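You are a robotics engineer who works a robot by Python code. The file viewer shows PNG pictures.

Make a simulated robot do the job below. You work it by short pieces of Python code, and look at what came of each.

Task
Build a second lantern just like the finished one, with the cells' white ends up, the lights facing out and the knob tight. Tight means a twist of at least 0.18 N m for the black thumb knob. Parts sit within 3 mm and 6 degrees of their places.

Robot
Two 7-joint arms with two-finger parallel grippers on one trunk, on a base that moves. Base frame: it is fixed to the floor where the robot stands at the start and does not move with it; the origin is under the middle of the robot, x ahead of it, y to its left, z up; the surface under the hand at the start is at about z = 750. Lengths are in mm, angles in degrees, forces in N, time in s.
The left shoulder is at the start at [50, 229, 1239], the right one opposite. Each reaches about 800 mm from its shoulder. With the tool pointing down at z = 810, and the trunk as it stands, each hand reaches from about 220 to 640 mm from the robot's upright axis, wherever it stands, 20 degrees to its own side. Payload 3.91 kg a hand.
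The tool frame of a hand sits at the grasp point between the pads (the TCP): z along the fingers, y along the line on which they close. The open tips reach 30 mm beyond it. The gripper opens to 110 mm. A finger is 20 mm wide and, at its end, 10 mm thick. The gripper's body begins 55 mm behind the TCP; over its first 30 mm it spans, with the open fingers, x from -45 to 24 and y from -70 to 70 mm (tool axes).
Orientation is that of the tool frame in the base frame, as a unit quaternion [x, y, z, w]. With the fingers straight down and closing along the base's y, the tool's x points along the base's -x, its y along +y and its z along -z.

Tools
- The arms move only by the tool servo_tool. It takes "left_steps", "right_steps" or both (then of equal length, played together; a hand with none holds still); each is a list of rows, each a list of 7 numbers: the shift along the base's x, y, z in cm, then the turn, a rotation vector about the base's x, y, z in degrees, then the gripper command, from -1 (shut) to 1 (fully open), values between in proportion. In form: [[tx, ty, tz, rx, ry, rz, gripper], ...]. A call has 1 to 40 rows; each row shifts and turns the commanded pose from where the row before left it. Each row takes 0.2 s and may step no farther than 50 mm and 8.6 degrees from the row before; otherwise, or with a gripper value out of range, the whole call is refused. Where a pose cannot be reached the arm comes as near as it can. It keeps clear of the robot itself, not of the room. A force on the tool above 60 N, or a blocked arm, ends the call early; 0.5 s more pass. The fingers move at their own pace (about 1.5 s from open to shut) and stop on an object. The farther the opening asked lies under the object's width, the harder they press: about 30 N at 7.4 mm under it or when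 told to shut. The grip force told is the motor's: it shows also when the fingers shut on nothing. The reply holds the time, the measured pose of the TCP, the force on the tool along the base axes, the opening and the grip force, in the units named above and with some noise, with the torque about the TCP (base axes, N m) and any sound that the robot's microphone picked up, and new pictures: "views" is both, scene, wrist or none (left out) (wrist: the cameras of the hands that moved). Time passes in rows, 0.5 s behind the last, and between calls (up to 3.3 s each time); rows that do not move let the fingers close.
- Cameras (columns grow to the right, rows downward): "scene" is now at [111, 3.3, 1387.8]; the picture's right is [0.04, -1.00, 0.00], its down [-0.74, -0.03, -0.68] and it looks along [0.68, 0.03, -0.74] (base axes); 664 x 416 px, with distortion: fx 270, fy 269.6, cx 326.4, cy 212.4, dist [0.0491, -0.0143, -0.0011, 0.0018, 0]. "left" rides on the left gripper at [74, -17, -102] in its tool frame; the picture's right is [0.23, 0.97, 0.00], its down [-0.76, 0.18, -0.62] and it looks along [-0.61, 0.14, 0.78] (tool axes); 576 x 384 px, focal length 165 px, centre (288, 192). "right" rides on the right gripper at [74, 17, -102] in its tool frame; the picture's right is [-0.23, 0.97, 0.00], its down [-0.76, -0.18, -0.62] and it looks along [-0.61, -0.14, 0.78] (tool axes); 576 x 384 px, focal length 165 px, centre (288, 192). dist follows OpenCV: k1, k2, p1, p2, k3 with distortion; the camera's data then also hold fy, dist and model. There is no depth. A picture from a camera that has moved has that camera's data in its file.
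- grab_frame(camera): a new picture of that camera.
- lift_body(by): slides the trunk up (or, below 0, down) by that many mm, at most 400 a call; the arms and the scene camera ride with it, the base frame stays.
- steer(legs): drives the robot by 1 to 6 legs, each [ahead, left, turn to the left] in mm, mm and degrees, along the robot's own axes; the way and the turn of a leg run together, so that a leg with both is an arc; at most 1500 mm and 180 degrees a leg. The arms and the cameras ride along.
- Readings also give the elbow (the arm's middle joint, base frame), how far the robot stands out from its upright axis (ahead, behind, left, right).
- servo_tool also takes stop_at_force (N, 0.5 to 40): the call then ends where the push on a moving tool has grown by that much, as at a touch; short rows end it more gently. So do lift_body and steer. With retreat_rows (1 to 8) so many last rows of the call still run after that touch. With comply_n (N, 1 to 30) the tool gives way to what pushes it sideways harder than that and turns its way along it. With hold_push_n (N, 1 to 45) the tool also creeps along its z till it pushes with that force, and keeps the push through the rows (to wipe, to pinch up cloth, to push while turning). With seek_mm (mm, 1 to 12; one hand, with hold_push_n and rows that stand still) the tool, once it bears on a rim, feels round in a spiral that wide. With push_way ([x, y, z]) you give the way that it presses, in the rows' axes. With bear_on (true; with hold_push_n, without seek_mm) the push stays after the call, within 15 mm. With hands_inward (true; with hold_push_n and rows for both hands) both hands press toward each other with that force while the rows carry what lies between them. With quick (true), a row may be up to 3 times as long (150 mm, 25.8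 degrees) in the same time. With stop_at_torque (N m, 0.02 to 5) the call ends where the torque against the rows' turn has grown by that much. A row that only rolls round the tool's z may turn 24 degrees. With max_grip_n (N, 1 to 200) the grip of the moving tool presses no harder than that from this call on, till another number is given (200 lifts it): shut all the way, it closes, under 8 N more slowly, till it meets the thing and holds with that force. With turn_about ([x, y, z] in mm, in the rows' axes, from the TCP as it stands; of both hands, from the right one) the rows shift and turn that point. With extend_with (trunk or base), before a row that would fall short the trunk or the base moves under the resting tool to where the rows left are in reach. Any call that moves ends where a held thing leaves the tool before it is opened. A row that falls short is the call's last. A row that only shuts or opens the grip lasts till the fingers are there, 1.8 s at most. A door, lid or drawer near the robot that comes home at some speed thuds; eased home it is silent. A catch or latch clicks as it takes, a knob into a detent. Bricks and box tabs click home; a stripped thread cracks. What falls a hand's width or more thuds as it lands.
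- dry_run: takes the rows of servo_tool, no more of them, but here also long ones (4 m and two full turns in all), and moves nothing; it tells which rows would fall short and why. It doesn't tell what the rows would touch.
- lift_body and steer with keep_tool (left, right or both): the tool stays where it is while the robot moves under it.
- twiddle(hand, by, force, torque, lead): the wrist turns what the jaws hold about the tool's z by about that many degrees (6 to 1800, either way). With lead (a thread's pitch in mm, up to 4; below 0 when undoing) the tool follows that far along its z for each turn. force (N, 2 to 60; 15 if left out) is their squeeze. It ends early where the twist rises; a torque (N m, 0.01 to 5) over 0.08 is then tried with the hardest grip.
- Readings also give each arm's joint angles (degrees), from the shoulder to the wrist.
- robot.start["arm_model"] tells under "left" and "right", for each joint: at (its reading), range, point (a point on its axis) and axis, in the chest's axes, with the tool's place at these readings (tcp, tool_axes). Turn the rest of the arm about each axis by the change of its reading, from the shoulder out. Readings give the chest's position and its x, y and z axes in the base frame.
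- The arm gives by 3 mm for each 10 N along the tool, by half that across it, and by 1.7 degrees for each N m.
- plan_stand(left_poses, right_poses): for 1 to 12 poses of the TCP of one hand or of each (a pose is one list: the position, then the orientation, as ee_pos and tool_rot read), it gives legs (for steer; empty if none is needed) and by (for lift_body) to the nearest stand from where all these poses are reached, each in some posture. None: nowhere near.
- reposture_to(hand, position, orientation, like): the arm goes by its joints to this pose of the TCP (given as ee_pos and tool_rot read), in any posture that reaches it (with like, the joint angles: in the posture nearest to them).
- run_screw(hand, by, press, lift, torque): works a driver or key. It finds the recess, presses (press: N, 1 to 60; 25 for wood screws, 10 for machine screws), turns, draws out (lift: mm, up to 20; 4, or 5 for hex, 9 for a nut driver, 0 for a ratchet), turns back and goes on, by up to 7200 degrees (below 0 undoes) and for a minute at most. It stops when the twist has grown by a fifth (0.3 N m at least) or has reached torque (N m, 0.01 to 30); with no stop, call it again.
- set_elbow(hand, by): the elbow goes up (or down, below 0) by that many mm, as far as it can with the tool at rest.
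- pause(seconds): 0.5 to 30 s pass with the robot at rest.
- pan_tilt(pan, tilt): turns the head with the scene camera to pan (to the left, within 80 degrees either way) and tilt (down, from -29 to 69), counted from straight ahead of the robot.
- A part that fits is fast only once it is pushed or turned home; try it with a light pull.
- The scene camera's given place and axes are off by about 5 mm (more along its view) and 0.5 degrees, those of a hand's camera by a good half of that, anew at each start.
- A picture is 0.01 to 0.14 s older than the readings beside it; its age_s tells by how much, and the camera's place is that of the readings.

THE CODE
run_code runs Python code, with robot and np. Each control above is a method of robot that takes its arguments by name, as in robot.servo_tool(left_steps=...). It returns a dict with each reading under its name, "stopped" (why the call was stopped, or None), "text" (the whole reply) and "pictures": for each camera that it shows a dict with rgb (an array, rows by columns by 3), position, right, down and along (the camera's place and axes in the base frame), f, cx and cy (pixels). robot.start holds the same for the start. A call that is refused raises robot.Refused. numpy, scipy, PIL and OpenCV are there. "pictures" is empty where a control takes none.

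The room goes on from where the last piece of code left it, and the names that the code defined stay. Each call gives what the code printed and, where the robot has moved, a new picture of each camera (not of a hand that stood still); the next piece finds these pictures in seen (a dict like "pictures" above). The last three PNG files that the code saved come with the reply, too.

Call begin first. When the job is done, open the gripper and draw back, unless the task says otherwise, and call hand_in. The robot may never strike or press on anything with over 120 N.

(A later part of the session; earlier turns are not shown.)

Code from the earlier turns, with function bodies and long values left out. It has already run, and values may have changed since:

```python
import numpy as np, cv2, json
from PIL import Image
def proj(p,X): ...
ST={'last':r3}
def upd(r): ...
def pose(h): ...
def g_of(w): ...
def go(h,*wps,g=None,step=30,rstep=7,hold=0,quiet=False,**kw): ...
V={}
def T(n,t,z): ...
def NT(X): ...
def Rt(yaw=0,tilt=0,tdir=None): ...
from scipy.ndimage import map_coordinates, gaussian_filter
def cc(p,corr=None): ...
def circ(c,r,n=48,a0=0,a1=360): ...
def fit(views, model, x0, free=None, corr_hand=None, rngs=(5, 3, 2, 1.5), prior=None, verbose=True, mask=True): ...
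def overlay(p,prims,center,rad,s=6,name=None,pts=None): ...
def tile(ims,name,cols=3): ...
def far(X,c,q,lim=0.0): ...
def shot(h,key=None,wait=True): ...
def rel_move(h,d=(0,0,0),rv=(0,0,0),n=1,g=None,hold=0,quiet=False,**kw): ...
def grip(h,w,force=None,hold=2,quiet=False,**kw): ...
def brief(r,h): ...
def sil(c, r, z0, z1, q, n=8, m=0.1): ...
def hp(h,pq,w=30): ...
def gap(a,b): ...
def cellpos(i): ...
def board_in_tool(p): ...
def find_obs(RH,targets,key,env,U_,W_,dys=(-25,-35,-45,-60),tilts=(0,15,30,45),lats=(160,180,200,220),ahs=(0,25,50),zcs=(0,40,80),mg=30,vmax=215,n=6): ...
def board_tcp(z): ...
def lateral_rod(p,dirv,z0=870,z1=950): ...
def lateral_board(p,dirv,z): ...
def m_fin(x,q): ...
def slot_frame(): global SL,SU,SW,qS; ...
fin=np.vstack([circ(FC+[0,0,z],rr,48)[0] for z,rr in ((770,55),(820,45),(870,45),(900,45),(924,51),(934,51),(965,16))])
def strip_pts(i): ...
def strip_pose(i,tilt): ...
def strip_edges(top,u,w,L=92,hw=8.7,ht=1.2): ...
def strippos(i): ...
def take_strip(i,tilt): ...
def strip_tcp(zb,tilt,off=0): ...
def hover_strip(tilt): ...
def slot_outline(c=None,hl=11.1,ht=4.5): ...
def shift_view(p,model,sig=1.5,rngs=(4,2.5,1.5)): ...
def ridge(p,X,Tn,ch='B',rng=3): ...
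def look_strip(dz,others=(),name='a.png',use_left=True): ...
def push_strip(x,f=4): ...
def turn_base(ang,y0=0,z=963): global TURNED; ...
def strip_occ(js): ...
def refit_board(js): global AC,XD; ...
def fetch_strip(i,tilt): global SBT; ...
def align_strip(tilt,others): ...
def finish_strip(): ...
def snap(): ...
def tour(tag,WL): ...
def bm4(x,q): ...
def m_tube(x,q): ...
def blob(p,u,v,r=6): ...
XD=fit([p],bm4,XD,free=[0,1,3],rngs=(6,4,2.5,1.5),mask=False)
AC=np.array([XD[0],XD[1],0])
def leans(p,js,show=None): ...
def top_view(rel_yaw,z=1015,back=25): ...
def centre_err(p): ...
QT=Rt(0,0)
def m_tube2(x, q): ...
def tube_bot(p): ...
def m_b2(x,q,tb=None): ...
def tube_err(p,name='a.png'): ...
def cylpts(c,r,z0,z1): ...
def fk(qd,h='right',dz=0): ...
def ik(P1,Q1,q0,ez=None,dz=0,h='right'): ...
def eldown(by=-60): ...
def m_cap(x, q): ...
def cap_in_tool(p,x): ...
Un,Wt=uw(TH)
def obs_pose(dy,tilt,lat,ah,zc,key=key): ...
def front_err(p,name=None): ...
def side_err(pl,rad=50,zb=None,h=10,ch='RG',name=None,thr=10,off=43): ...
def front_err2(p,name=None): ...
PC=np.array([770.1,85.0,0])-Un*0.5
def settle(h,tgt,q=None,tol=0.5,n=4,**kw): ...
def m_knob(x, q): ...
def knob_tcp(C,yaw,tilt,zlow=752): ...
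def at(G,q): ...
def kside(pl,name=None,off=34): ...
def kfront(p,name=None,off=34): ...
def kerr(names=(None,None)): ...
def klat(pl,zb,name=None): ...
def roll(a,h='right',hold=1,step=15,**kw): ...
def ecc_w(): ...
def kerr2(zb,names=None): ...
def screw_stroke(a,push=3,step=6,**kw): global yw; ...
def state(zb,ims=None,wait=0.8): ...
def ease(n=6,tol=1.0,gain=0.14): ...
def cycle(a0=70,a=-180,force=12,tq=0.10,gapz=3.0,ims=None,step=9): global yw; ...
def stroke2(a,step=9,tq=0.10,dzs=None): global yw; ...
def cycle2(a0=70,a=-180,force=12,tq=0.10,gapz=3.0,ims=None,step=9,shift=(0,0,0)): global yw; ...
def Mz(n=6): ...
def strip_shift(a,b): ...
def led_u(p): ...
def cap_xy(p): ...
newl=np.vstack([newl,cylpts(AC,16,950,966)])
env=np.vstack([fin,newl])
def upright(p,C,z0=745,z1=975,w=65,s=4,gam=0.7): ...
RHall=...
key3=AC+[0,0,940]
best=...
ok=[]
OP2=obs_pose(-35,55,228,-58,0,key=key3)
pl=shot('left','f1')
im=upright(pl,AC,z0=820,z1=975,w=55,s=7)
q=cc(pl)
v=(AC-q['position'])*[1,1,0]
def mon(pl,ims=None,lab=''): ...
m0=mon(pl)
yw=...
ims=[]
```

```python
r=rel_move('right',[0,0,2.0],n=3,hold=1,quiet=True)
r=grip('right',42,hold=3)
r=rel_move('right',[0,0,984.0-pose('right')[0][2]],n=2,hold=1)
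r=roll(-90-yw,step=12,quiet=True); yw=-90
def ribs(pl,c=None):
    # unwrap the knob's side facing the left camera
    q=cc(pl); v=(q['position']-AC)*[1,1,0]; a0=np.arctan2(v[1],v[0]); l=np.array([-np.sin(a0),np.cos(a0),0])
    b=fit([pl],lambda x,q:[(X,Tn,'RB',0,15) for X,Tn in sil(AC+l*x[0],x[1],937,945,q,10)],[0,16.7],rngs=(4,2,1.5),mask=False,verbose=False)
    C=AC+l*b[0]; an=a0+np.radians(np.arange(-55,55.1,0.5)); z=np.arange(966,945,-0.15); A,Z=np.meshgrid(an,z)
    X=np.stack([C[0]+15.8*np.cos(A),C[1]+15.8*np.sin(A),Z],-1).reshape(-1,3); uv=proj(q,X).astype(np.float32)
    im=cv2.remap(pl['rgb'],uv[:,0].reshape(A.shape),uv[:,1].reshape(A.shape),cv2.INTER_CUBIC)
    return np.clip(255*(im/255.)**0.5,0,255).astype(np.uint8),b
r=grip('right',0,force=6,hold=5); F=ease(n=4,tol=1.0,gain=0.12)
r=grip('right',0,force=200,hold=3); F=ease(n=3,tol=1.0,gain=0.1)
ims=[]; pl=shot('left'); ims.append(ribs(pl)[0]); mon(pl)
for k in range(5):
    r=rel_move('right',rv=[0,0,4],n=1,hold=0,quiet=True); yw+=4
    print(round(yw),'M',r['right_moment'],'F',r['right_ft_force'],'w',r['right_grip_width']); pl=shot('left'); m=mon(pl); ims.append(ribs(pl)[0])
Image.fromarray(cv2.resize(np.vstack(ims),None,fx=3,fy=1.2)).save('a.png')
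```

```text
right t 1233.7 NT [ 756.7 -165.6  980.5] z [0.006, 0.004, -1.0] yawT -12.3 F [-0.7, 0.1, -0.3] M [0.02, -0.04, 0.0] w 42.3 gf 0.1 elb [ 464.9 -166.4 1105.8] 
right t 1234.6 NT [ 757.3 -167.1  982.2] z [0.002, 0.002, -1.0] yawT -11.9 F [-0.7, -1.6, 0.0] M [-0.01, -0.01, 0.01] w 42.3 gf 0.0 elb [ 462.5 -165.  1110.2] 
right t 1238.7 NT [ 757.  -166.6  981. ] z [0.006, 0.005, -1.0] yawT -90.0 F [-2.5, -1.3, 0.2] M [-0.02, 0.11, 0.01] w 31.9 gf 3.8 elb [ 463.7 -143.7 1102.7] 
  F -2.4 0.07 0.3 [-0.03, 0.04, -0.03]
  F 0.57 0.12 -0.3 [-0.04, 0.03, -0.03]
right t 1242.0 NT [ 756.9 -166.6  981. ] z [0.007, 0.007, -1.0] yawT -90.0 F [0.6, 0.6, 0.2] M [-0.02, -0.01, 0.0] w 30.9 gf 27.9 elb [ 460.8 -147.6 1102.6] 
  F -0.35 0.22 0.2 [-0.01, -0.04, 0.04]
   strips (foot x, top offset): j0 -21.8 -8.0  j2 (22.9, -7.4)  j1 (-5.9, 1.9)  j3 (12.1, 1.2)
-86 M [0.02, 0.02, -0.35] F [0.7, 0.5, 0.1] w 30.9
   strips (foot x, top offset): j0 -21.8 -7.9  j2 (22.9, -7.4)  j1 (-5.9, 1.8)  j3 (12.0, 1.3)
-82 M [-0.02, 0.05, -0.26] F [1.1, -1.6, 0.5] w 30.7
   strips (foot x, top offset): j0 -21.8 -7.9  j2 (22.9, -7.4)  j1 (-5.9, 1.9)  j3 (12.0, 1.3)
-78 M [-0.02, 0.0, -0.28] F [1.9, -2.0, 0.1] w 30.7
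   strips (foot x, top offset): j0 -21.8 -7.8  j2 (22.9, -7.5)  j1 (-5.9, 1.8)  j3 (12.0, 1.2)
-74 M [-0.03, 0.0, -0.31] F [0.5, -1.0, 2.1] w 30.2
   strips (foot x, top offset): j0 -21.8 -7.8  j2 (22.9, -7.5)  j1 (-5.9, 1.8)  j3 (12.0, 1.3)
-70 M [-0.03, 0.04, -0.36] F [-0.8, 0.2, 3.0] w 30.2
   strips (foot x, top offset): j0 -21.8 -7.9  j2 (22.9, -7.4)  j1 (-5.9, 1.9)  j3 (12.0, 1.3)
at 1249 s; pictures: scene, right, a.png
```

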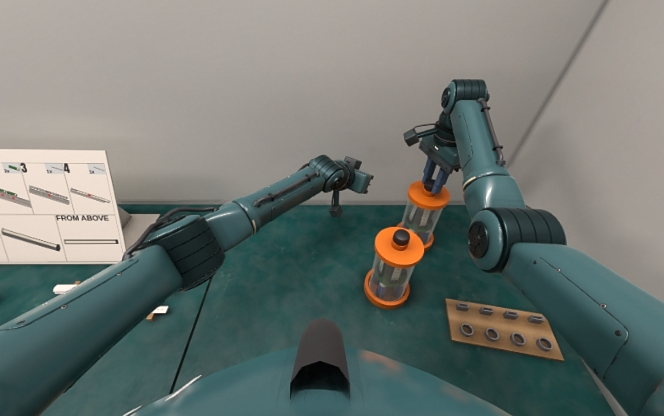

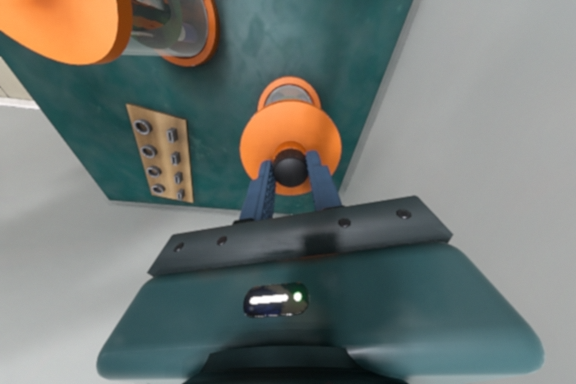

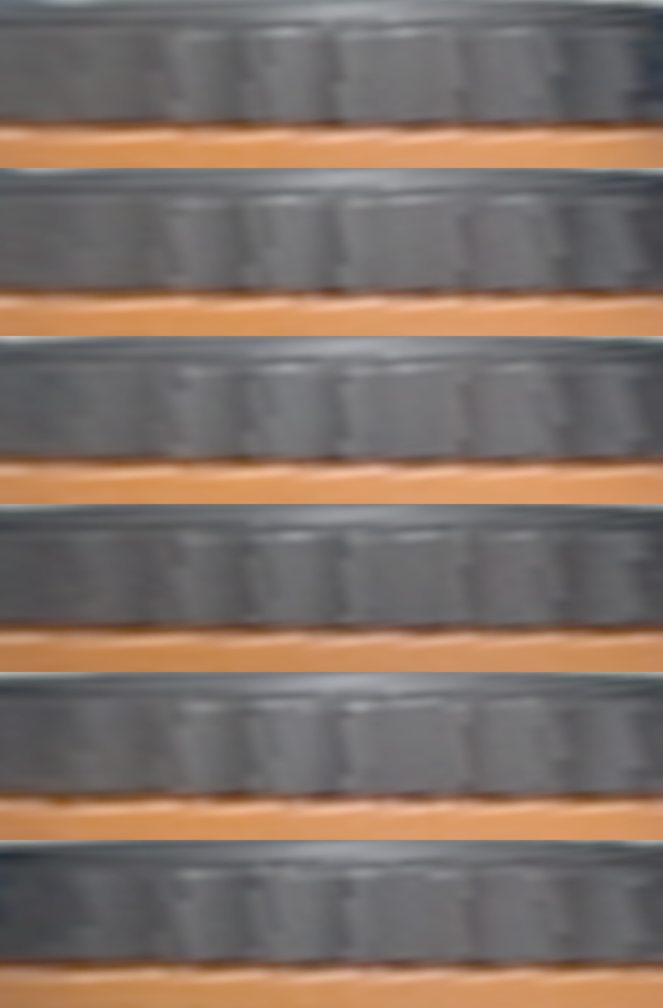

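```python
r=grip('right',40,hold=3,quiet=True)
r=rel_move('right',[0,0,2.0],n=2,hold=0,quiet=True)
r=roll(-110-yw,step=12,quiet=True); yw=-110
r=grip('right',0,force=6,hold=5); F=ease(n=3,tol=1.0,gain=0.12)
r=grip('right',0,force=200,hold=3,quiet=True)
ims=[]; pl=shot('left'); ims.append(ribs(pl)[0]); m0=mon(pl)
for k in range(12):
    r=rel_move('right',rv=[0,0,12],n=2,hold=0,quiet=True); yw+=12
    F=np.array(r['right_ft_force']); print(round(yw),'M',r['right_moment'],'F',F,'w',r['right_grip_width'])
    if k<5 or k%3==2:
        pl=shot('left'); m=mon(pl)
        if k<5: ims.append(ribs(pl)[0])
        if abs((m['j1'][0]-(m['j0'][0]+m['j2'][0])/2)-(m0['j1'][0]-(m0['j0'][0]+m0['j2'][0])/2))>4: print('lantern turns'); break
    if np.hypot(*F[:2])>2.2: rel_move('right',F*[1,1,0]*0.1,n=1,quiet=True)
    if r['stopped']: break
Image.fromarray(cv2.resize(np.vstack(ims),None,fx=3,fy=1.0)).save('a.png')
```

```text
right t 1253.6 NT [ 756.6 -165.9  983.8] z [0.003, -0.0, -1.0] yawT -110.1 F [-0.5, -0.8, 0.7] M [0.03, 0.02, -0.02] w 31.2 gf 6.3 elb [ 463.3 -138.9 1107.9] 
  F -0.03 -0.09 0.2 [0.02, 0.01, 0.01]
   strips (foot x, top offset): j0 -21.8 -7.8  j2 (22.9, -7.5)  j1 (-5.9, 1.9)  j3 (12.0, 1.2)
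-98 M [0.01, -0.03, -0.38] F [ 0.8 -0.4 -0.2] w 30.3
   strips (foot x, top offset): j0 -21.9 -8.0  j2 (22.9, -7.4)  j1 (-5.9, 1.9)  j3 (12.0, 1.2)
-86 M [0.0, 0.01, -0.31] F [ 0.2  1.8 -0.5] w 30.3
   strips (foot x, top offset): j0 -22.0 -7.9  j2 (23.2, -7.5)  j1 (-5.4, 1.8)  j3 (11.7, 1.2)
-74 M [0.02, -0.04, -0.25] F [1.3 0.2 0.7] w 30.3
   strips (foot x, top offset): j0 -21.9 -7.8  j2 (23.2, -7.4)  j1 (-5.4, 1.8)  j3 (11.7, 1.2)
-62 M [0.01, 0.03, -0.22] F [ 0.4 -0.1  2.1] w 30.3
   strips (foot x, top offset): j0 -22.0 -7.9  j2 (23.2, -7.5)  j1 (-5.4, 1.8)  j3 (11.6, 1.3)
-50 M [0.04, 0.0, -0.23] F [1.  0.4 0.6] w 30.3
   strips (foot x, top offset): j0 -22.0 -7.9  j2 (23.2, -7.4)  j1 (-5.4, 1.9)  j3 (11.7, 1.2)
-38 M [-0.03, 0.05, -0.17] F [3.5 1.3 2.4] w 30.3
   strips (foot x, top offset): j0 -22.0 -7.9  j2 (23.2, -7.4)  j1 (-5.4, 1.9)  j3 (11.6, 1.3)
-26 M [0.01, 0.06, -0.12] F [-0.1  2.7  1.7] w 30.3
-14 M [0.04, 0.03, -0.07] F [0.  1.9 2.5] w 30.3
-2 M [-0.01, -0.03, -0.06] F [0.8 2.6 1.7] w 30.3
   strips (foot x, top offset): j0 -21.9 -7.9  j2 (23.3, -7.4)  j1 (-5.3, 1.8)  j3 (11.7, 1.3)
10 M [-0.02, 0.04, -0.06] F [-2.9  1.1  3. ] w 30.3
22 M [0.03, 0.05, -0.04] F [0.4 0.5 3. ] w 30.3
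34 M [0.01, 0.05, -0.01] F [-1.7  2.3  2.1] w 30.3
   strips (foot x, top offset): j0 -22.0 -8.0  j2 (23.3, -7.5)  j1 (-5.4, 1.9)  j3 (11.7, 1.2)
at 1271 s; pictures: scene, right, a.png
```

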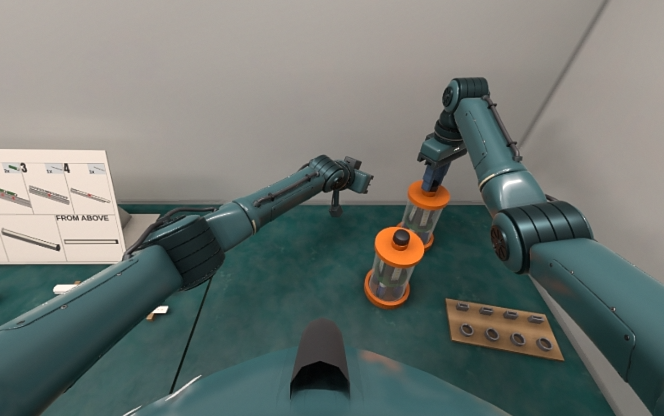

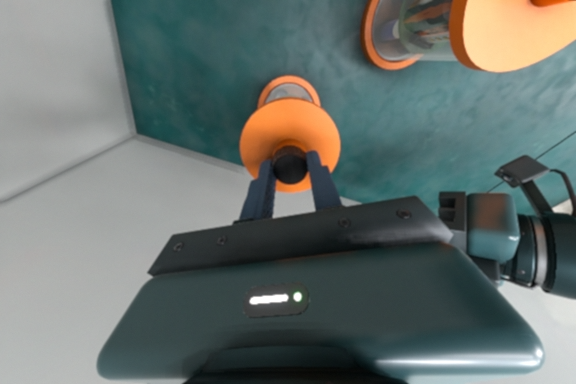

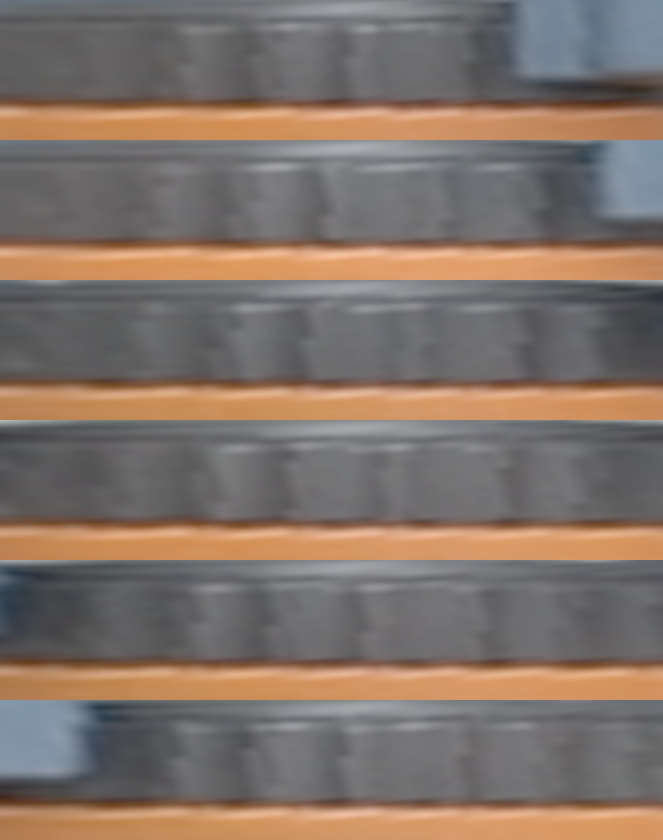

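```python
LREF=None
def shotL(key=None):
    global LREF
    p=shot('left',key)
    if LREF is None: LREF=p
    for k in LREF:
        if k in ('position','right','down','along','tp','tq','raw','avg'): p[k]=LREF[k]
    return p
def kl2(pl,gapz,ims=None):
    q=cc(pl); v=(AC-q['position'])*[1,1,0]; v/=np.linalg.norm(v); l=np.array([-v[1],v[0],0])
    def mb(x,q):
        c=AC+l*x[0]; out=[(X,Tn,'RB',0,15) for X,Tn in sil(c,x[1],937,947,q,12)]
        cz=c+[0,0,x[2]]; X,Tn=circ(cz,x[1],48); out.append((X,Tn,'RB',0,15,~far(X,cz,q,-0.3)))
        return out
    b=fit([pl],mb,[0,16.7,949.5],rngs=(4,2,1.5),mask=False,verbose=False)
    def mk(x,q):
        c=AC+l*x[0]; cz=c+[0,0,x[1]]
        out=[(X,Tn,'Y',0,10) for X,Tn in sil(c,x[2],x[1]+1,x[1]+3,q,8)]
        X,Tn=circ(cz,x[2]-0.7,48); out.append((X,Tn,'Y',0,10,far(X,cz,q,0.3)&(abs((X-cz)@l)>5)))
        return out
    k=fit([pl],mk,[b[0],b[2]+gapz,16.2],rngs=(3,2,1.5),mask=False,verbose=False) if gapz>2.4 else np.r_[b[0],b[2]+gapz,16.2]
    if ims is not None:
        qq=dict(pl); qq['rgb']=np.clip(255*(pl['rgb']/255.)**0.6,0,255).astype(np.uint8)
        ims.append(overlay(qq,mb(b,q)+mk(k,q),AC+[0,0,955],36,6))
    return round(float(k[0]-b[0]),2),round(float(k[1]-b[2]),2),round(float(b[0]),2),l
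def Fm(t=1.0):
    r=upd(robot.pause(seconds=t)); F=np.array(r['right_ft_force']); return F
def fs(F): return f'F n {F@Un:.1f} t {F@Wt:.1f} z {F[2]:.1f}'
r=grip('right',0,force=2,hold=3,quiet=True)
r=grip('right',37,hold=3,quiet=True)
pl=shotL(); b0=kl2(pl,0.1)[2]; print('free boss',b0)
r=roll(-150-yw,step=16,quiet=True); yw=-150
r=grip('right',0,force=2,hold=6)
print(fs(Fm()),kl2(shotL(),0.1)[2]-b0)
ims=[]
for k in range(3):
    r=rel_move('right',d=[0,0,100/360],rv=[0,0,100],n=12,hold=0,quiet=True); yw+=100
    print(yw,r['right_moment'],r['right_grip_width'],r['right_grasp_force'],fs(Fm()),round(kl2(shotL(),0.3*(k+1),ims)[2]-b0,2))
tile(ims,'a.png',3)
```

```text
free boss -0.22
right t 1278.4 NT [ 756.7 -165.4  984. ] z [0.002, -0.005, -1.0] yawT -150.2 F [-0.2, 0.6, 0.3] M [0.02, 0.02, 0.01] w 31.3 gf 3.1 elb [ 464.7 -123.6 1108.7] 
F n -0.5 t 0.2 z 0.3 0.01999999999999999
-50 [0.0, 0.08, -0.03] 31.3 2.7 F n -3.3 t 0.5 z 0.8 0.53
50 [0.02, -0.04, -0.03] 31.3 3.6 F n -0.4 t -0.2 z 0.2 0.05
150 [0.0, 0.04, -0.04] 31.5 3.1 F n -2.2 t 0.2 z 3.4 0.44
at 1293 s; pictures: scene, right, a.png
```

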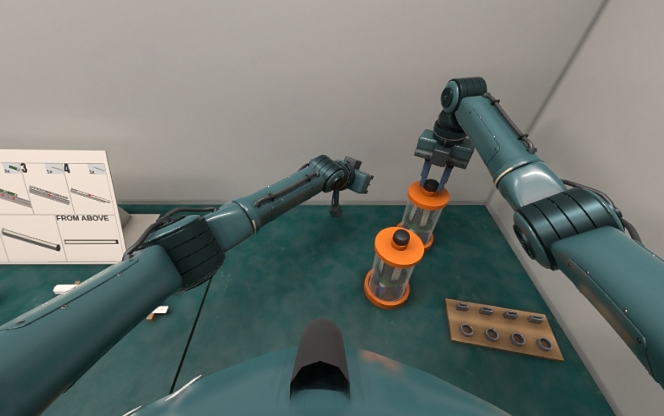

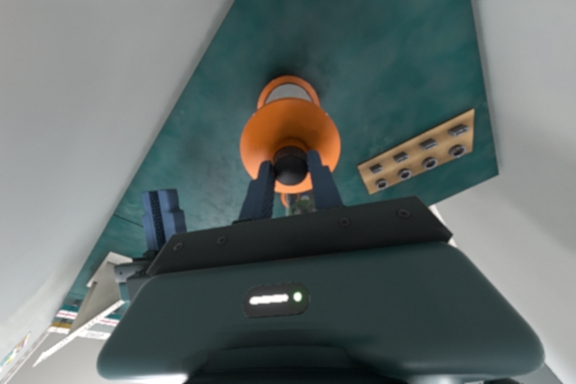

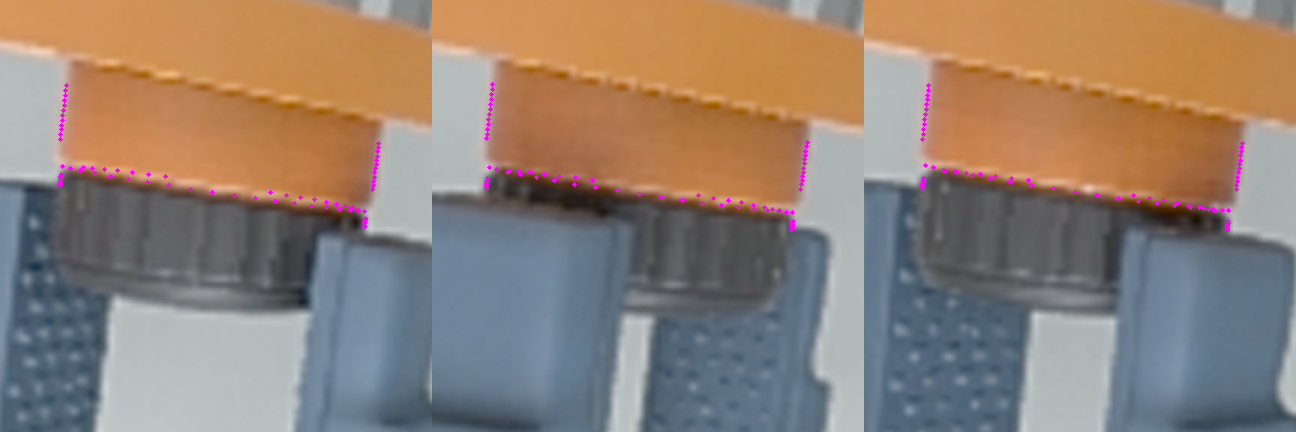

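```python
def soft_open(w=37):
    for k in range(4):
        F=Fm(0.8)
        if np.hypot(*F[:2])<1.0: break
        rel_move('right',np.r_[F[:2]*0.12,0],n=1,quiet=True)
    return grip('right',w,hold=2,quiet=True)
r=rel_move('right',n=1,hold=4,comply_n=1,quiet=True); print(fs(Fm()),round(kl2(shotL(),0.9)[2]-b0,2))
soft_open()
b0=kl2(shotL(),0.9)[2]; print('free',b0)
r=roll(-150-yw,step=16,quiet=True); yw=-150
r=grip('right',0,force=2,hold=6)
print(fs(Fm()),round(kl2(shotL(),0.9)[2]-b0,2))
ims=[]
for k in range(6):
    r=rel_move('right',rv=[0,0,50],n=7,hold=0,quiet=True,comply_n=1); yw+=50
    print(yw,r['time_s'],r['right_moment'],r['right_grip_width'],fs(np.array(r['right_ft_force'])),'|',fs(Fm(0.6)),round(kl2(shotL(),1+0.14*k,ims)[2]-b0,2),pose('right')[1].apply([0,0,1]).round(3),r['stopped'])
tile(ims[1::2],'a.png',3)
```

```text
F n 0.2 t 1.0 z 0.6 0.06
free -0.15
right t 1303.9 NT [ 757.1 -165.7  983.1] z [0.006, -0.004, -1.0] yawT -150.3 F [1.2, 0.3, 0.9] M [0.0, -0.02, -0.02] w 31.7 gf 3.9 elb [ 463.5 -123.2 1109. ] 
F n 0.3 t -1.6 z 0.2 -0.01
-100 1307.2 [0.0, 0.01, -0.05] 31.7 F n -0.3 t -0.1 z 0.8 | F n -0.5 t 0.9 z 0.4 0.08 [ 0.01 -0.   -1.  ] None
-50 1310.1 [0.02, 0.05, 0.01] 31.7 F n -0.3 t 1.0 z 0.1 | F n -0.3 t -0.2 z 0.0 0.03 [ 0.    0.01 -1.  ] None
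0 1313.0 [-0.02, -0.01, -0.02] 31.7 F n -0.5 t -0.8 z -0.4 | F n 0.7 t -0.2 z 0.0 0.04 [-0.  0. -1.] None
50 1316.0 [0.0, 0.02, -0.05] 31.7 F n -0.6 t -0.9 z 0.2 | F n 0.7 t -0.7 z -0.4 -0.02 [-0. -0. -1.] None
100 1319.0 [-0.05, -0.01, -0.04] 31.7 F n 0.8 t -0.1 z -0.2 | F n 0.4 t 0.8 z 0.2 -0.02 [-0. -0. -1.] None
150 1321.9 [0.02, -0.06, -0.02] 31.7 F n 3.9 t -0.7 z 0.2 | F n 2.8 t 0.1 z -0.6 -0.31 [-0. -0. -1.] None
at 1323 s; pictures: scene, a.png
```

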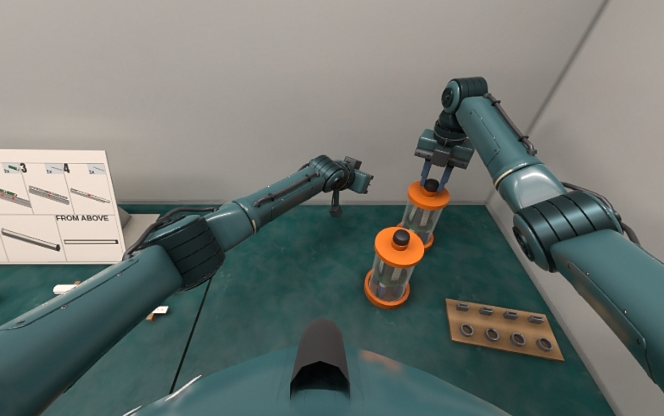

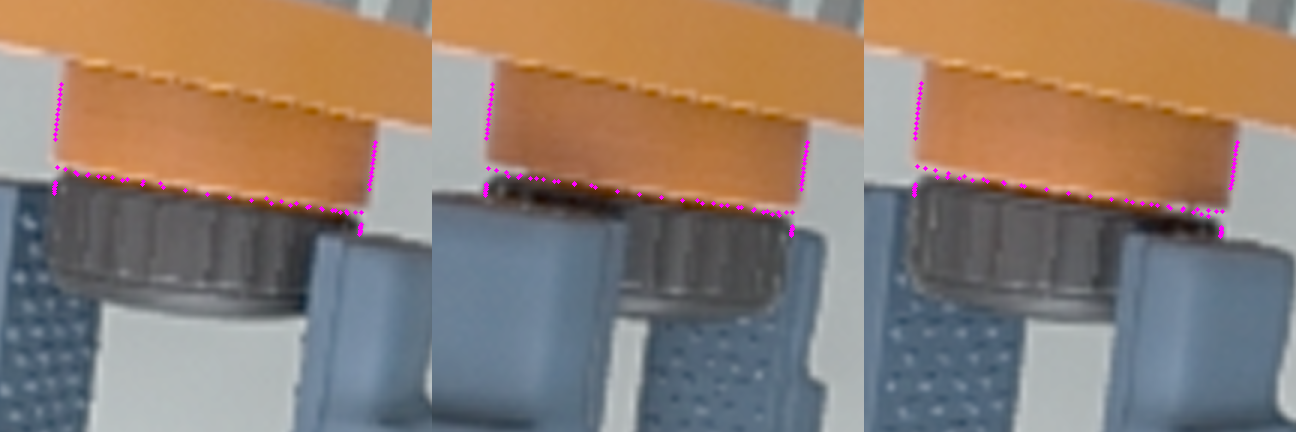

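```python
def settle_c(n=3):
    for k in range(n):
        r=rel_move('right',n=1,hold=3,comply_n=1,quiet=True); F=Fm(0.8)
        if np.hypot(*F[:2])<1.2: break
    return F
def gentle_stroke(y0,y1,gapz,seg_=65,force=2,dz=0,tq=None,verbose=True):
    global yw
    settle_c(); r=grip('right',37,hold=2,quiet=True)
    if dz: rel_move('right',[0,0,dz],n=1,quiet=True)
    b0=kl2(shotL(),gapz)[2]
    r=roll(y0-yw,step=16,quiet=True); yw=y0
    r=grip('right',0,force=force,hold=6,quiet=True)
    print(' closed',r['right_grip_width'],fs(Fm()),round(kl2(shotL(),gapz)[2]-b0,2))
    n=int(np.ceil(abs(y1-y0)/seg_)); a=(y1-y0)/n
    for k in range(n):
        r=rel_move('right',rv=[0,0,a],n=int(np.ceil(abs(a)/7.5)),hold=0,quiet=True,comply_n=1); yw+=a; gapz+=a/360
        o=kl2(shotL(),gapz)
        if verbose: print('  ',round(yw),'Mz',r['right_moment'][2],fs(np.array(r['right_ft_force'])),round(o[2]-b0,2),'gap',o[1],'z',r['right_ee_pos'][2])
    return gapz
g_=1.67
for k in range(3):
    g_=gentle_stroke(-150,100,g_,seg_=125)
ims=[]; print(kl2(shotL(),g_,ims),g_); tile(ims,'a.png',1)
```

```text
closed 31.7 F n -0.8 t 2.8 z 0.1 -0.06
   -25 Mz -0.03 F n 0.4 t -0.0 z 0.1 0.08 gap 2.02 z 984.4
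   100 Mz -0.03 F n 0.2 t -0.4 z 0.0 0.09 gap 2.36 z 984.2
 closed 31.1 F n 0.3 t 0.6 z -0.7 -0.02
   -25 Mz -0.06 F n -0.4 t 0.4 z 0.0 -0.02 gap 3.04 z 984.5
   100 Mz -0.02 F n -0.1 t 0.4 z -0.2 -0.04 gap 3.25 z 984.8
 closed 31.3 F n -0.5 t -0.2 z 1.1 0.03
   -25 Mz -0.01 F n 0.6 t -0.0 z -0.3 0.04 gap 3.73 z 985.2
   100 Mz -0.06 F n 0.0 t 0.1 z 0.0 -0.01 gap 4.03 z 985.6
(0.79, 4.03, -0.12, array([0.84, 0.55, 0.  ])) 3.753333333333334
at 1382 s; pictures: scene, right, a.png
```

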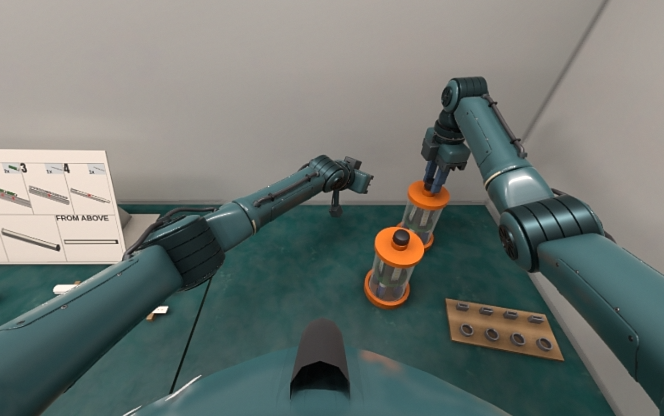

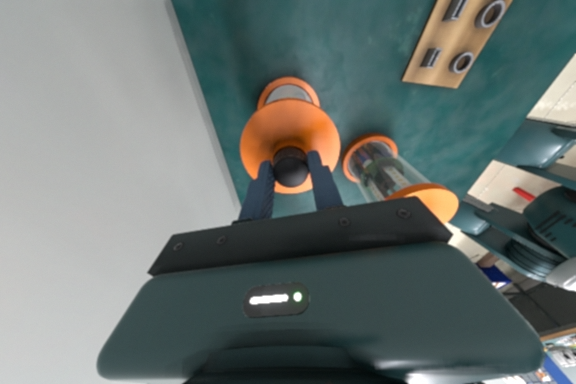

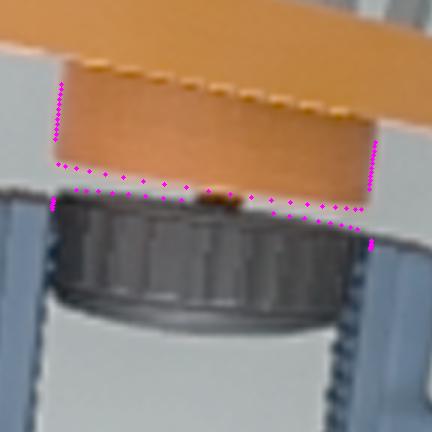

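```python
g_=gentle_stroke(-150,100,g_,seg_=125,dz=1.0)
settle_c(); r=grip('right',37,hold=2,quiet=True)
r=rel_move('right',[0,0,0.5],n=1,quiet=True)
r=roll(0-yw,step=16,quiet=True); yw=0
r=grip('right',0,force=3,hold=5); settle_c()
r=grip('right',0,force=18,hold=3); print(fs(Fm()))
ims=[]; print(kl2(shotL(),4.3,ims))
r=rel_move('right',[0,0,16],n=10,hold=0,stop_at_force=4)
print(kl2(shotL(),20.3 if not r['stopped'] else 4.3,ims)); tile(ims,'a.png',2)
```

```text
closed 30.8 F n 0.2 t -0.5 z 0.6 0.0
   -25 Mz -0.02 F n 0.5 t -0.2 z 0.6 -0.05 gap 4.19 z 985.1
   100 Mz 0.03 F n -0.3 t 0.4 z 0.3 -0.05 gap 4.09 z 985.1
right t 1408.3 NT [ 757.6 -166.   985.3] z [0.001, 0.008, -1.0] yawT -0.5 F [-0.2, -0.5, 0.2] M [-0.05, -0.02, 0.02] w 31.1 gf 3.0 elb [ 463.3 -159.1 1107.1] 
right t 1411.0 NT [ 757.6 -166.1  985.3] z [0.001, 0.008, -1.0] yawT -0.5 F [-0.3, 0.7, 0.0] M [0.01, -0.02, -0.01] w 30.5 gf 16.4 elb [ 463.3 -159.1 1107.1] 
F n 0.4 t 0.5 z -0.7
(-0.07, 4.01, -0.16, array([0.84, 0.55, 0.  ]))
right t 1414.8 NT [ 755.8 -166.  1001.2] z [0.001, 0.008, -1.0] yawT -0.5 F [0.7, -0.9, 0.1] M [0.0, -0.01, 0.0] w 30.5 gf 16.0 elb [ 465.2 -159.4 1112.3] 
(-0.63, 19.22, -0.2, array([0.84, 0.55, 0.  ]))
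at 1415 s; pictures: scene, right, a.png
```

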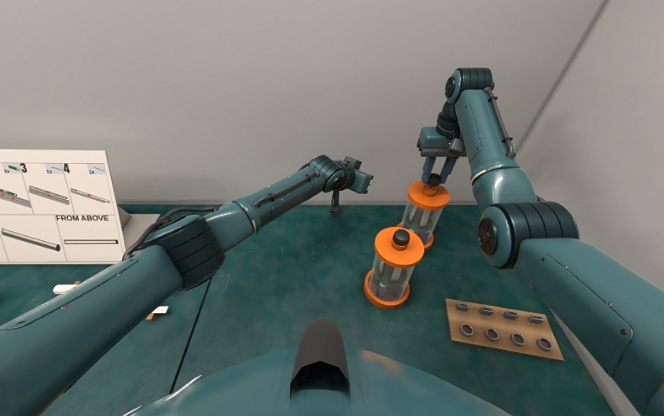

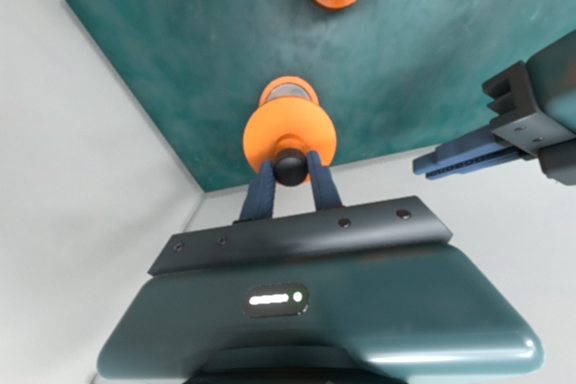

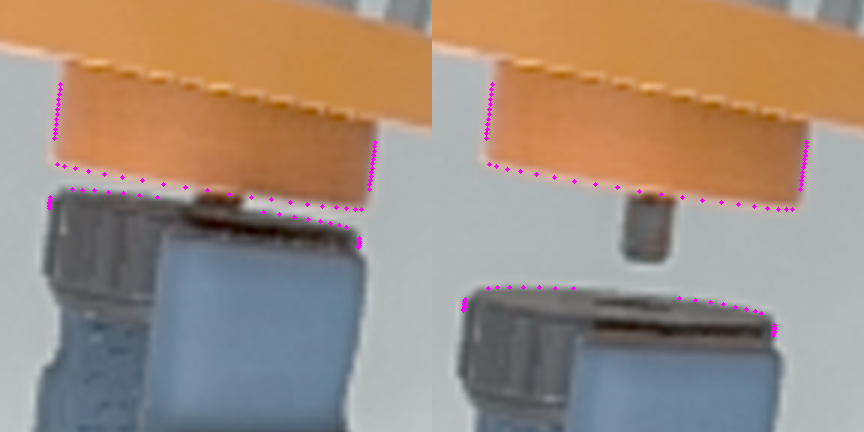

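```python
K3=T(608,-262,0)
r=go('right',(PC+[0,0,1020],QT),step=15,quiet=True)
for wp in [T(715,-225,1020),T(690,-268,1000),T(665,-285,945),T(625,-272,875),K3+[0,0,800]]:
    print(round(gap(np.vstack([newl,fin]),hp('right',(wp,QT),31))),end=' ')
    r=go('right',(wp,QT),step=18)
    if r['stopped'] or NT(r['right_elbow'])[1]<-345: print('halt'); break
else:
    r=rel_move('right',[0,0,-22],n=12,stop_at_force=3)
    if r['stopped']:
        PK3=pose('right')[0]
        r=grip('right',44,hold=3)
        r=rel_move('right',[0,0,45],n=4,hold=1); p=shot('right','kn20')
```

```text
39 right t 1417.8 NT [ 715.1 -222.6 1020.3] z [-0.003, 0.006, -1.0] yawT 0.2 F [-0.5, 0.5, 0.0] M [0.03, 0.01, 0.0] w 30.5 gf 15.9 elb [ 434.  -247.6 1094.6] 
56 right t 1418.9 NT [ 690.  -270.7  998.2] z [0.004, -0.001, -1.0] yawT -0.1 F [-0.4, 0.6, 0.2] M [-0.02, -0.02, -0.02] w 30.5 gf 15.8 elb [ 410.9 -276.4 1080.6] 
62 right t 1420.1 NT [ 664.  -285.6  947.1] z [-0.005, -0.005, -1.0] yawT 0.0 F [0.5, -0.6, 0.3] M [-0.01, -0.03, 0.03] w 30.5 gf 16.1 elb [ 377.4 -288.7 1048.2] 
43 right t 1421.5 NT [ 625.7 -270.1  874.6] z [0.001, 0.004, -1.0] yawT 0.0 F [0.7, -0.7, -0.5] M [0.0, -0.02, 0.0] w 30.5 gf 16.1 elb [ 327.2 -292.3 1010.3] 
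53 right t 1423.0 NT [ 608.2 -260.9  799.5] z [0.005, -0.003, -1.0] yawT 0.0 F [0.0, 0.1, -0.9] M [0.01, 0.0, -0.02] w 30.5 gf 16.3 elb [ 306.9 -283.2  986.6] 
right t 1425.8 NT [ 607.7 -262.8  782.1] z [0.005, -0.003, -1.0] yawT 0.0 F [-0.3, 0.5, 0.1] M [0.03, -0.02, 0.02] w 30.5 gf 16.0 elb [ 308.3 -277.6  982.8] STOP stopped in row 12 (right hand): the force on the tool changed by as much as was asked; the commanded pose now lies on the row's line, as far along as the tool got
right t 1427.0 NT [ 607.7 -262.9  782.1] z [0.005, -0.003, -1.0] yawT 0.0 F [-0.1, -0.5, 0.6] M [0.0, 0.02, 0.03] w 44.4 gf 0.1 elb [ 308.3 -277.6  982.8] 
right t 1428.2 NT [ 606.7 -265.1  827.8] z [0.005, -0.003, -1.0] yawT 0.0 F [1.2, 0.0, -0.1] M [-0.01, 0.0, 0.0] w 44.4 gf 0.0 elb [ 307.3 -285.4  990.4]
at 1429 s; pictures: scene, right
```

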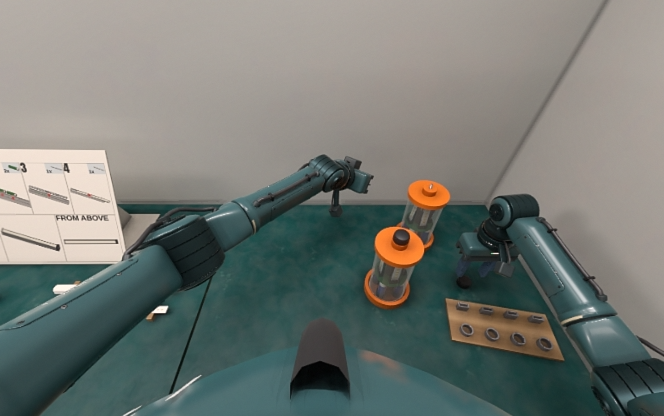

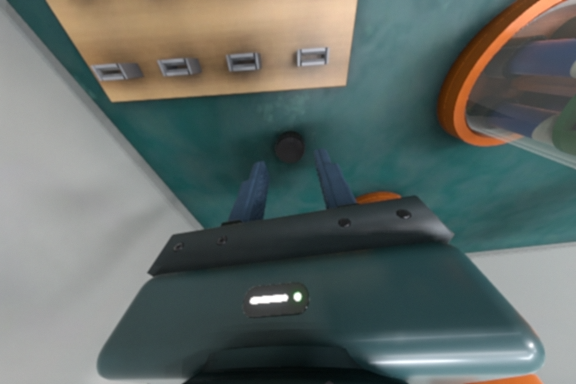

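```python
def path(wps,q=None,step=18,**kw):
    for wp in wps:
        r=go('right',(wp,QT if q is None else q),step=step,quiet=True,**kw)
        e=NT(r['right_elbow'])
        if r['stopped'] or e[1]<-345: brief(r,'right'); raise RuntimeError('halt')
    brief(r,'right'); return r
path([T(625,-272,875),T(665,-285,945),T(690,-268,1000),T(715,-225,1022),T(757,-166,1020)],g=g_of(46))
r=rel_move('right',[0,0,-25],n=4,hold=1,quiet=True)
p=shot('right','cp20'); x0=np.r_[AC[:2],934,50.6,949.3,17.0,3.3,922.3]
c=cap_xy(p); e=np.r_[c[:2]-p['tp'][:2],0]; print(c,e@Un,e@Wt,p['tp'])
r=rel_move('right',Wt*(e@Wt-0.5)+Un*((e@Un)*0.4)+[0,0,966-p['tp'][2]],n=8,hold=1,stop_at_force=3)
r=grip('right',0,force=3,hold=6); print(fs(Fm())); settle_c()
r=grip('right',0,force=25,hold=3); print(fs(Fm()))
p=shot('right','cp21'); ims=[]; mon(shotL(),ims); tile(ims,'a.png',1)
```

```text
right t 1435.1 NT [ 757.  -166.6 1021. ] z [0.002, 0.0, -1.0] yawT -0.3 F [-0.5, -0.1, 0.7] M [-0.02, 0.0, 0.0] w 46.8 gf 0.0 elb [ 465.1 -194.2 1133.5] 
[768.87  83.95  50.57] 0.020124220650176886 0.4712384579580018 [769.   83.5 995.1]
right t 1438.9 NT [ 756.8 -166.   966.1] z [0.002, 0.002, -1.0] yawT -0.2 F [-0.1, 0.1, 0.2] M [-0.01, 0.02, -0.02] w 46.8 gf 0.1 elb [ 457.8 -192.4 1112.5] 
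right t 1441.5 NT [ 756.6 -166.1  965.8] z [0.002, 0.002, -1.0] yawT -0.2 F [0.0, -0.6, -0.6] M [0.0, 0.04, 0.0] w 33.7 gf 3.4 elb [ 462.4 -191.1 1109.9] 
F n 0.8 t -0.1 z -0.6
right t 1445.2 NT [ 756.6 -166.1  965.8] z [0.002, 0.002, -1.0] yawT -0.2 F [-0.4, -0.9, -0.3] M [-0.02, -0.03, 0.04] w 32.9 gf 22.0 elb [ 462.4 -191.1 1109.9] 
F n 0.5 t -0.1 z -1.2
   strips (foot x, top offset): j0 -22.1 -7.9  j2 (23.2, -7.5)  j1 (-5.4, 1.9)  j3 (11.4, 1.4)
at 1447 s; pictures: scene, right, a.png
```

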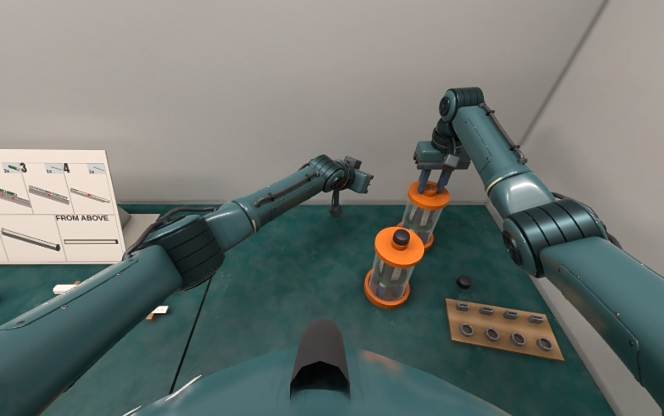

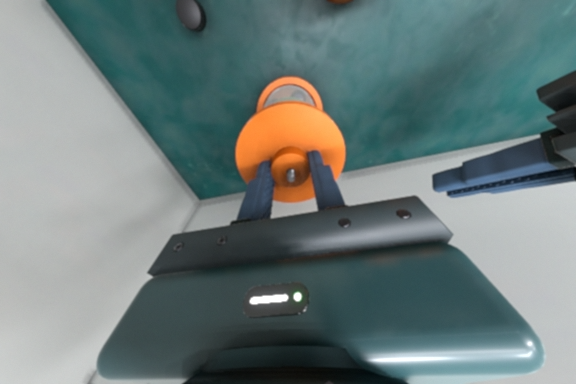

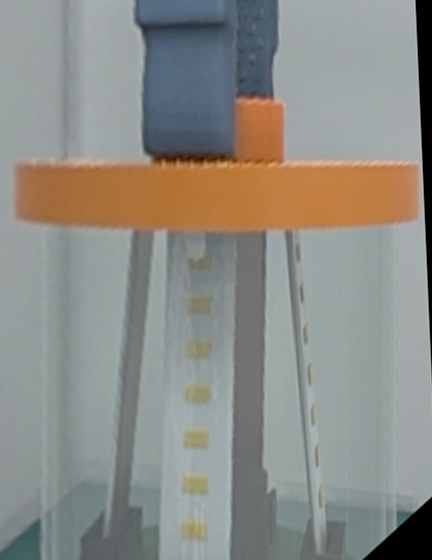

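```python
r=rel_move('right',[0,0,14],n=8,hold=0,stop_at_force=4); print(fs(Fm()))
ims=[]; mon(shotL(),ims)
assert not r['stopped']
r=rel_move('right',[0,0,46],n=12,hold=0,stop_at_force=4); mon(shotL(),ims); tile(ims,'a.png',2)
assert not r['stopped'] and Fm()[2]>-1.9
C3=T(678,-340,0)
path([T(715,-225,1028),T(690,-265,1005),T(677,-295,955),T(675,-325,900),C3+[0,0,810]],step=16)
r=rel_move('right',[0,0,-22],n=12,stop_at_force=3)
if r['stopped']:
    PC3=pose('right')[0]
    r=grip('right',48,hold=3); r=rel_move('right',[0,0,45],n=4,hold=1)
```

```text
right t 1449.2 NT [ 756.9 -165.8  981.6] z [0.002, 0.002, -1.0] yawT -0.2 F [0.5, 0.8, -0.1] M [-0.03, 0.0, 0.03] w 32.9 gf 21.8 elb [ 462.2 -190.2 1118.7] 
F n 0.7 t -0.5 z -0.5
   strips (foot x, top offset): j0 -22.1 -8.0  j2 (23.3, -7.6)  j1 (-5.3, 1.7)  j3 (11.5, 1.3)
right t 1453.6 NT [ 756.7 -166.6 1026.3] z [0.002, 0.002, -1.0] yawT -0.3 F [0.1, 0.1, -1.4] M [0.01, -0.01, -0.02] w 32.9 gf 21.7 elb [ 468.2 -192.1 1136.6] 
   strips (foot x, top offset): j0 -22.1 -8.0  j2 (23.3, -7.7)  j1 (-5.3, 1.7)  j3 (11.4, 1.4)
right t 1462.0 NT [ 677.9 -340.3  812.6] z [0.0, 0.0, -1.0] yawT -0.2 F [-0.1, -0.1, 0.1] M [0.01, 0.01, -0.01] w 32.9 gf 22.4 elb [ 386.3 -289.2 1060.2] 
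right t 1464.8 NT [ 678.6 -340.6  794.7] z [0.0, 0.0, -1.0] yawT -0.2 F [-1.2, 0.9, 0.7] M [-0.03, -0.05, 0.01] w 32.9 gf 22.7 elb [ 391.6 -281.6 1058.6] STOP stopped in row 11 (right hand): the force on the tool changed by as much as was asked; the commanded pose now lies on the row's line, as far along as the tool got
right t 1465.9 NT [ 676.  -341.   793.7] z [0.0, 0.0, -1.0] yawT -0.2 F [0.1, 0.9, 0.1] M [0.02, 0.02, -0.02] w 48.3 gf 0.1 elb [ 390.9 -282.  1059.8] 
right t 1467.1 NT [ 677.5 -339.3  838.6] z [0.002, 0.0, -1.0] yawT -0.2 F [0.8, 0.2, 0.7] M [-0.02, -0.04, -0.02] w 48.3 gf 0.0 elb [ 380.4 -300.8 1064.6]
at 1467 s; pictures: scene, right, a.png
```

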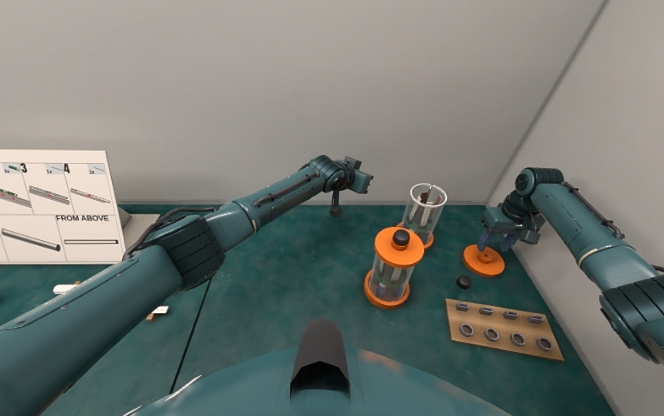

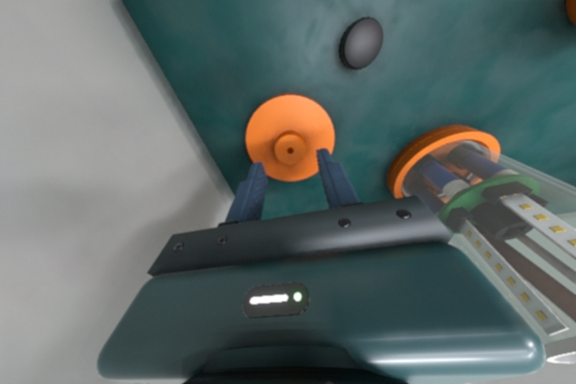

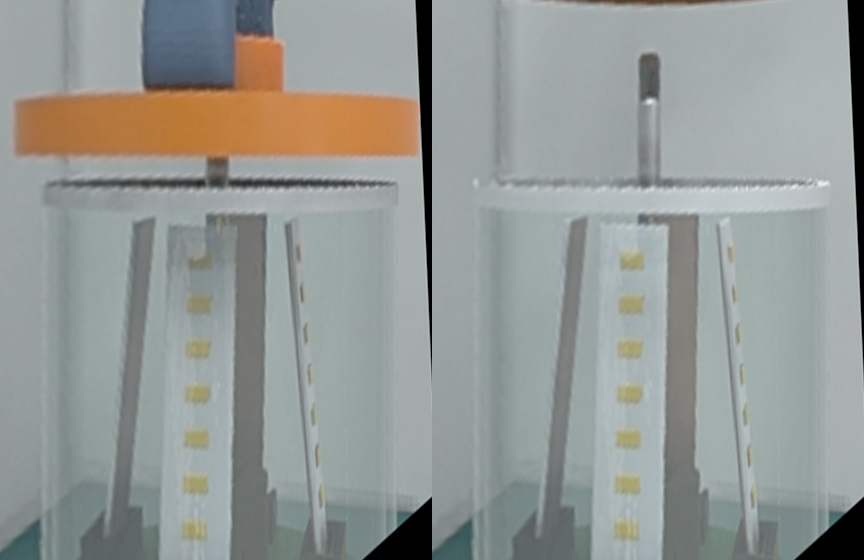

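```python
eldown(-40)
path([T(675,-325,900),T(677,-295,955),T(690,-265,1005),T(715,-225,1022),T(757,-166,1015)],g=g_of(60))
XD_old=XD.copy(); XD[3]=26.5
p=top_view(0,back=0); V['s20']=p
x=fit([p],lambda x,q:bm4(x,q),XD,free=[0,1,3],rngs=(4,2.5,1.5),mask=False); print(x[:4])
XD[3]=x[3]; ims=[]; print(leans(p,[0,1,2,3],ims)); 
ims.append(overlay(p,bm4(x,cc(p)),AC+[0,0,885],45,8)); tile(ims,'a.png',2)
```

```text
elbow [ 389. -258. 1037.] [43.6, 24.4, -3.3, 46.7, 20.0, -92.1, -13.9] None
right t 1474.6 NT [ 755.6 -167.6 1014.9] z [-0.002, -0.002, -1.0] yawT 0.3 F [0.1, 0.0, -0.2] M [0.0, 0.01, -0.01] w 60.4 gf 0.1 elb [ 464.9 -193.3 1130. ] 
right t 1475.4 NT [ 758.2 -163.8 1014.9] z [0.002, 0.0, -1.0] yawT 7.7 F [-0.1, 0.1, -0.2] M [-0.02, 0.01, 0.02] w 70.2 gf 0.1 elb [ 468.8 -192.2 1131. ] 
n/med: [(48, 0.25)]
[768.95  83.59 830.46  22.01]
({0: -9.2, 1: -7.6, 2: -7.8, 3: 6.5}, array([-1.82, -0.79,  4.1 ]))
at 1476 s; pictures: scene, right, a.png
```

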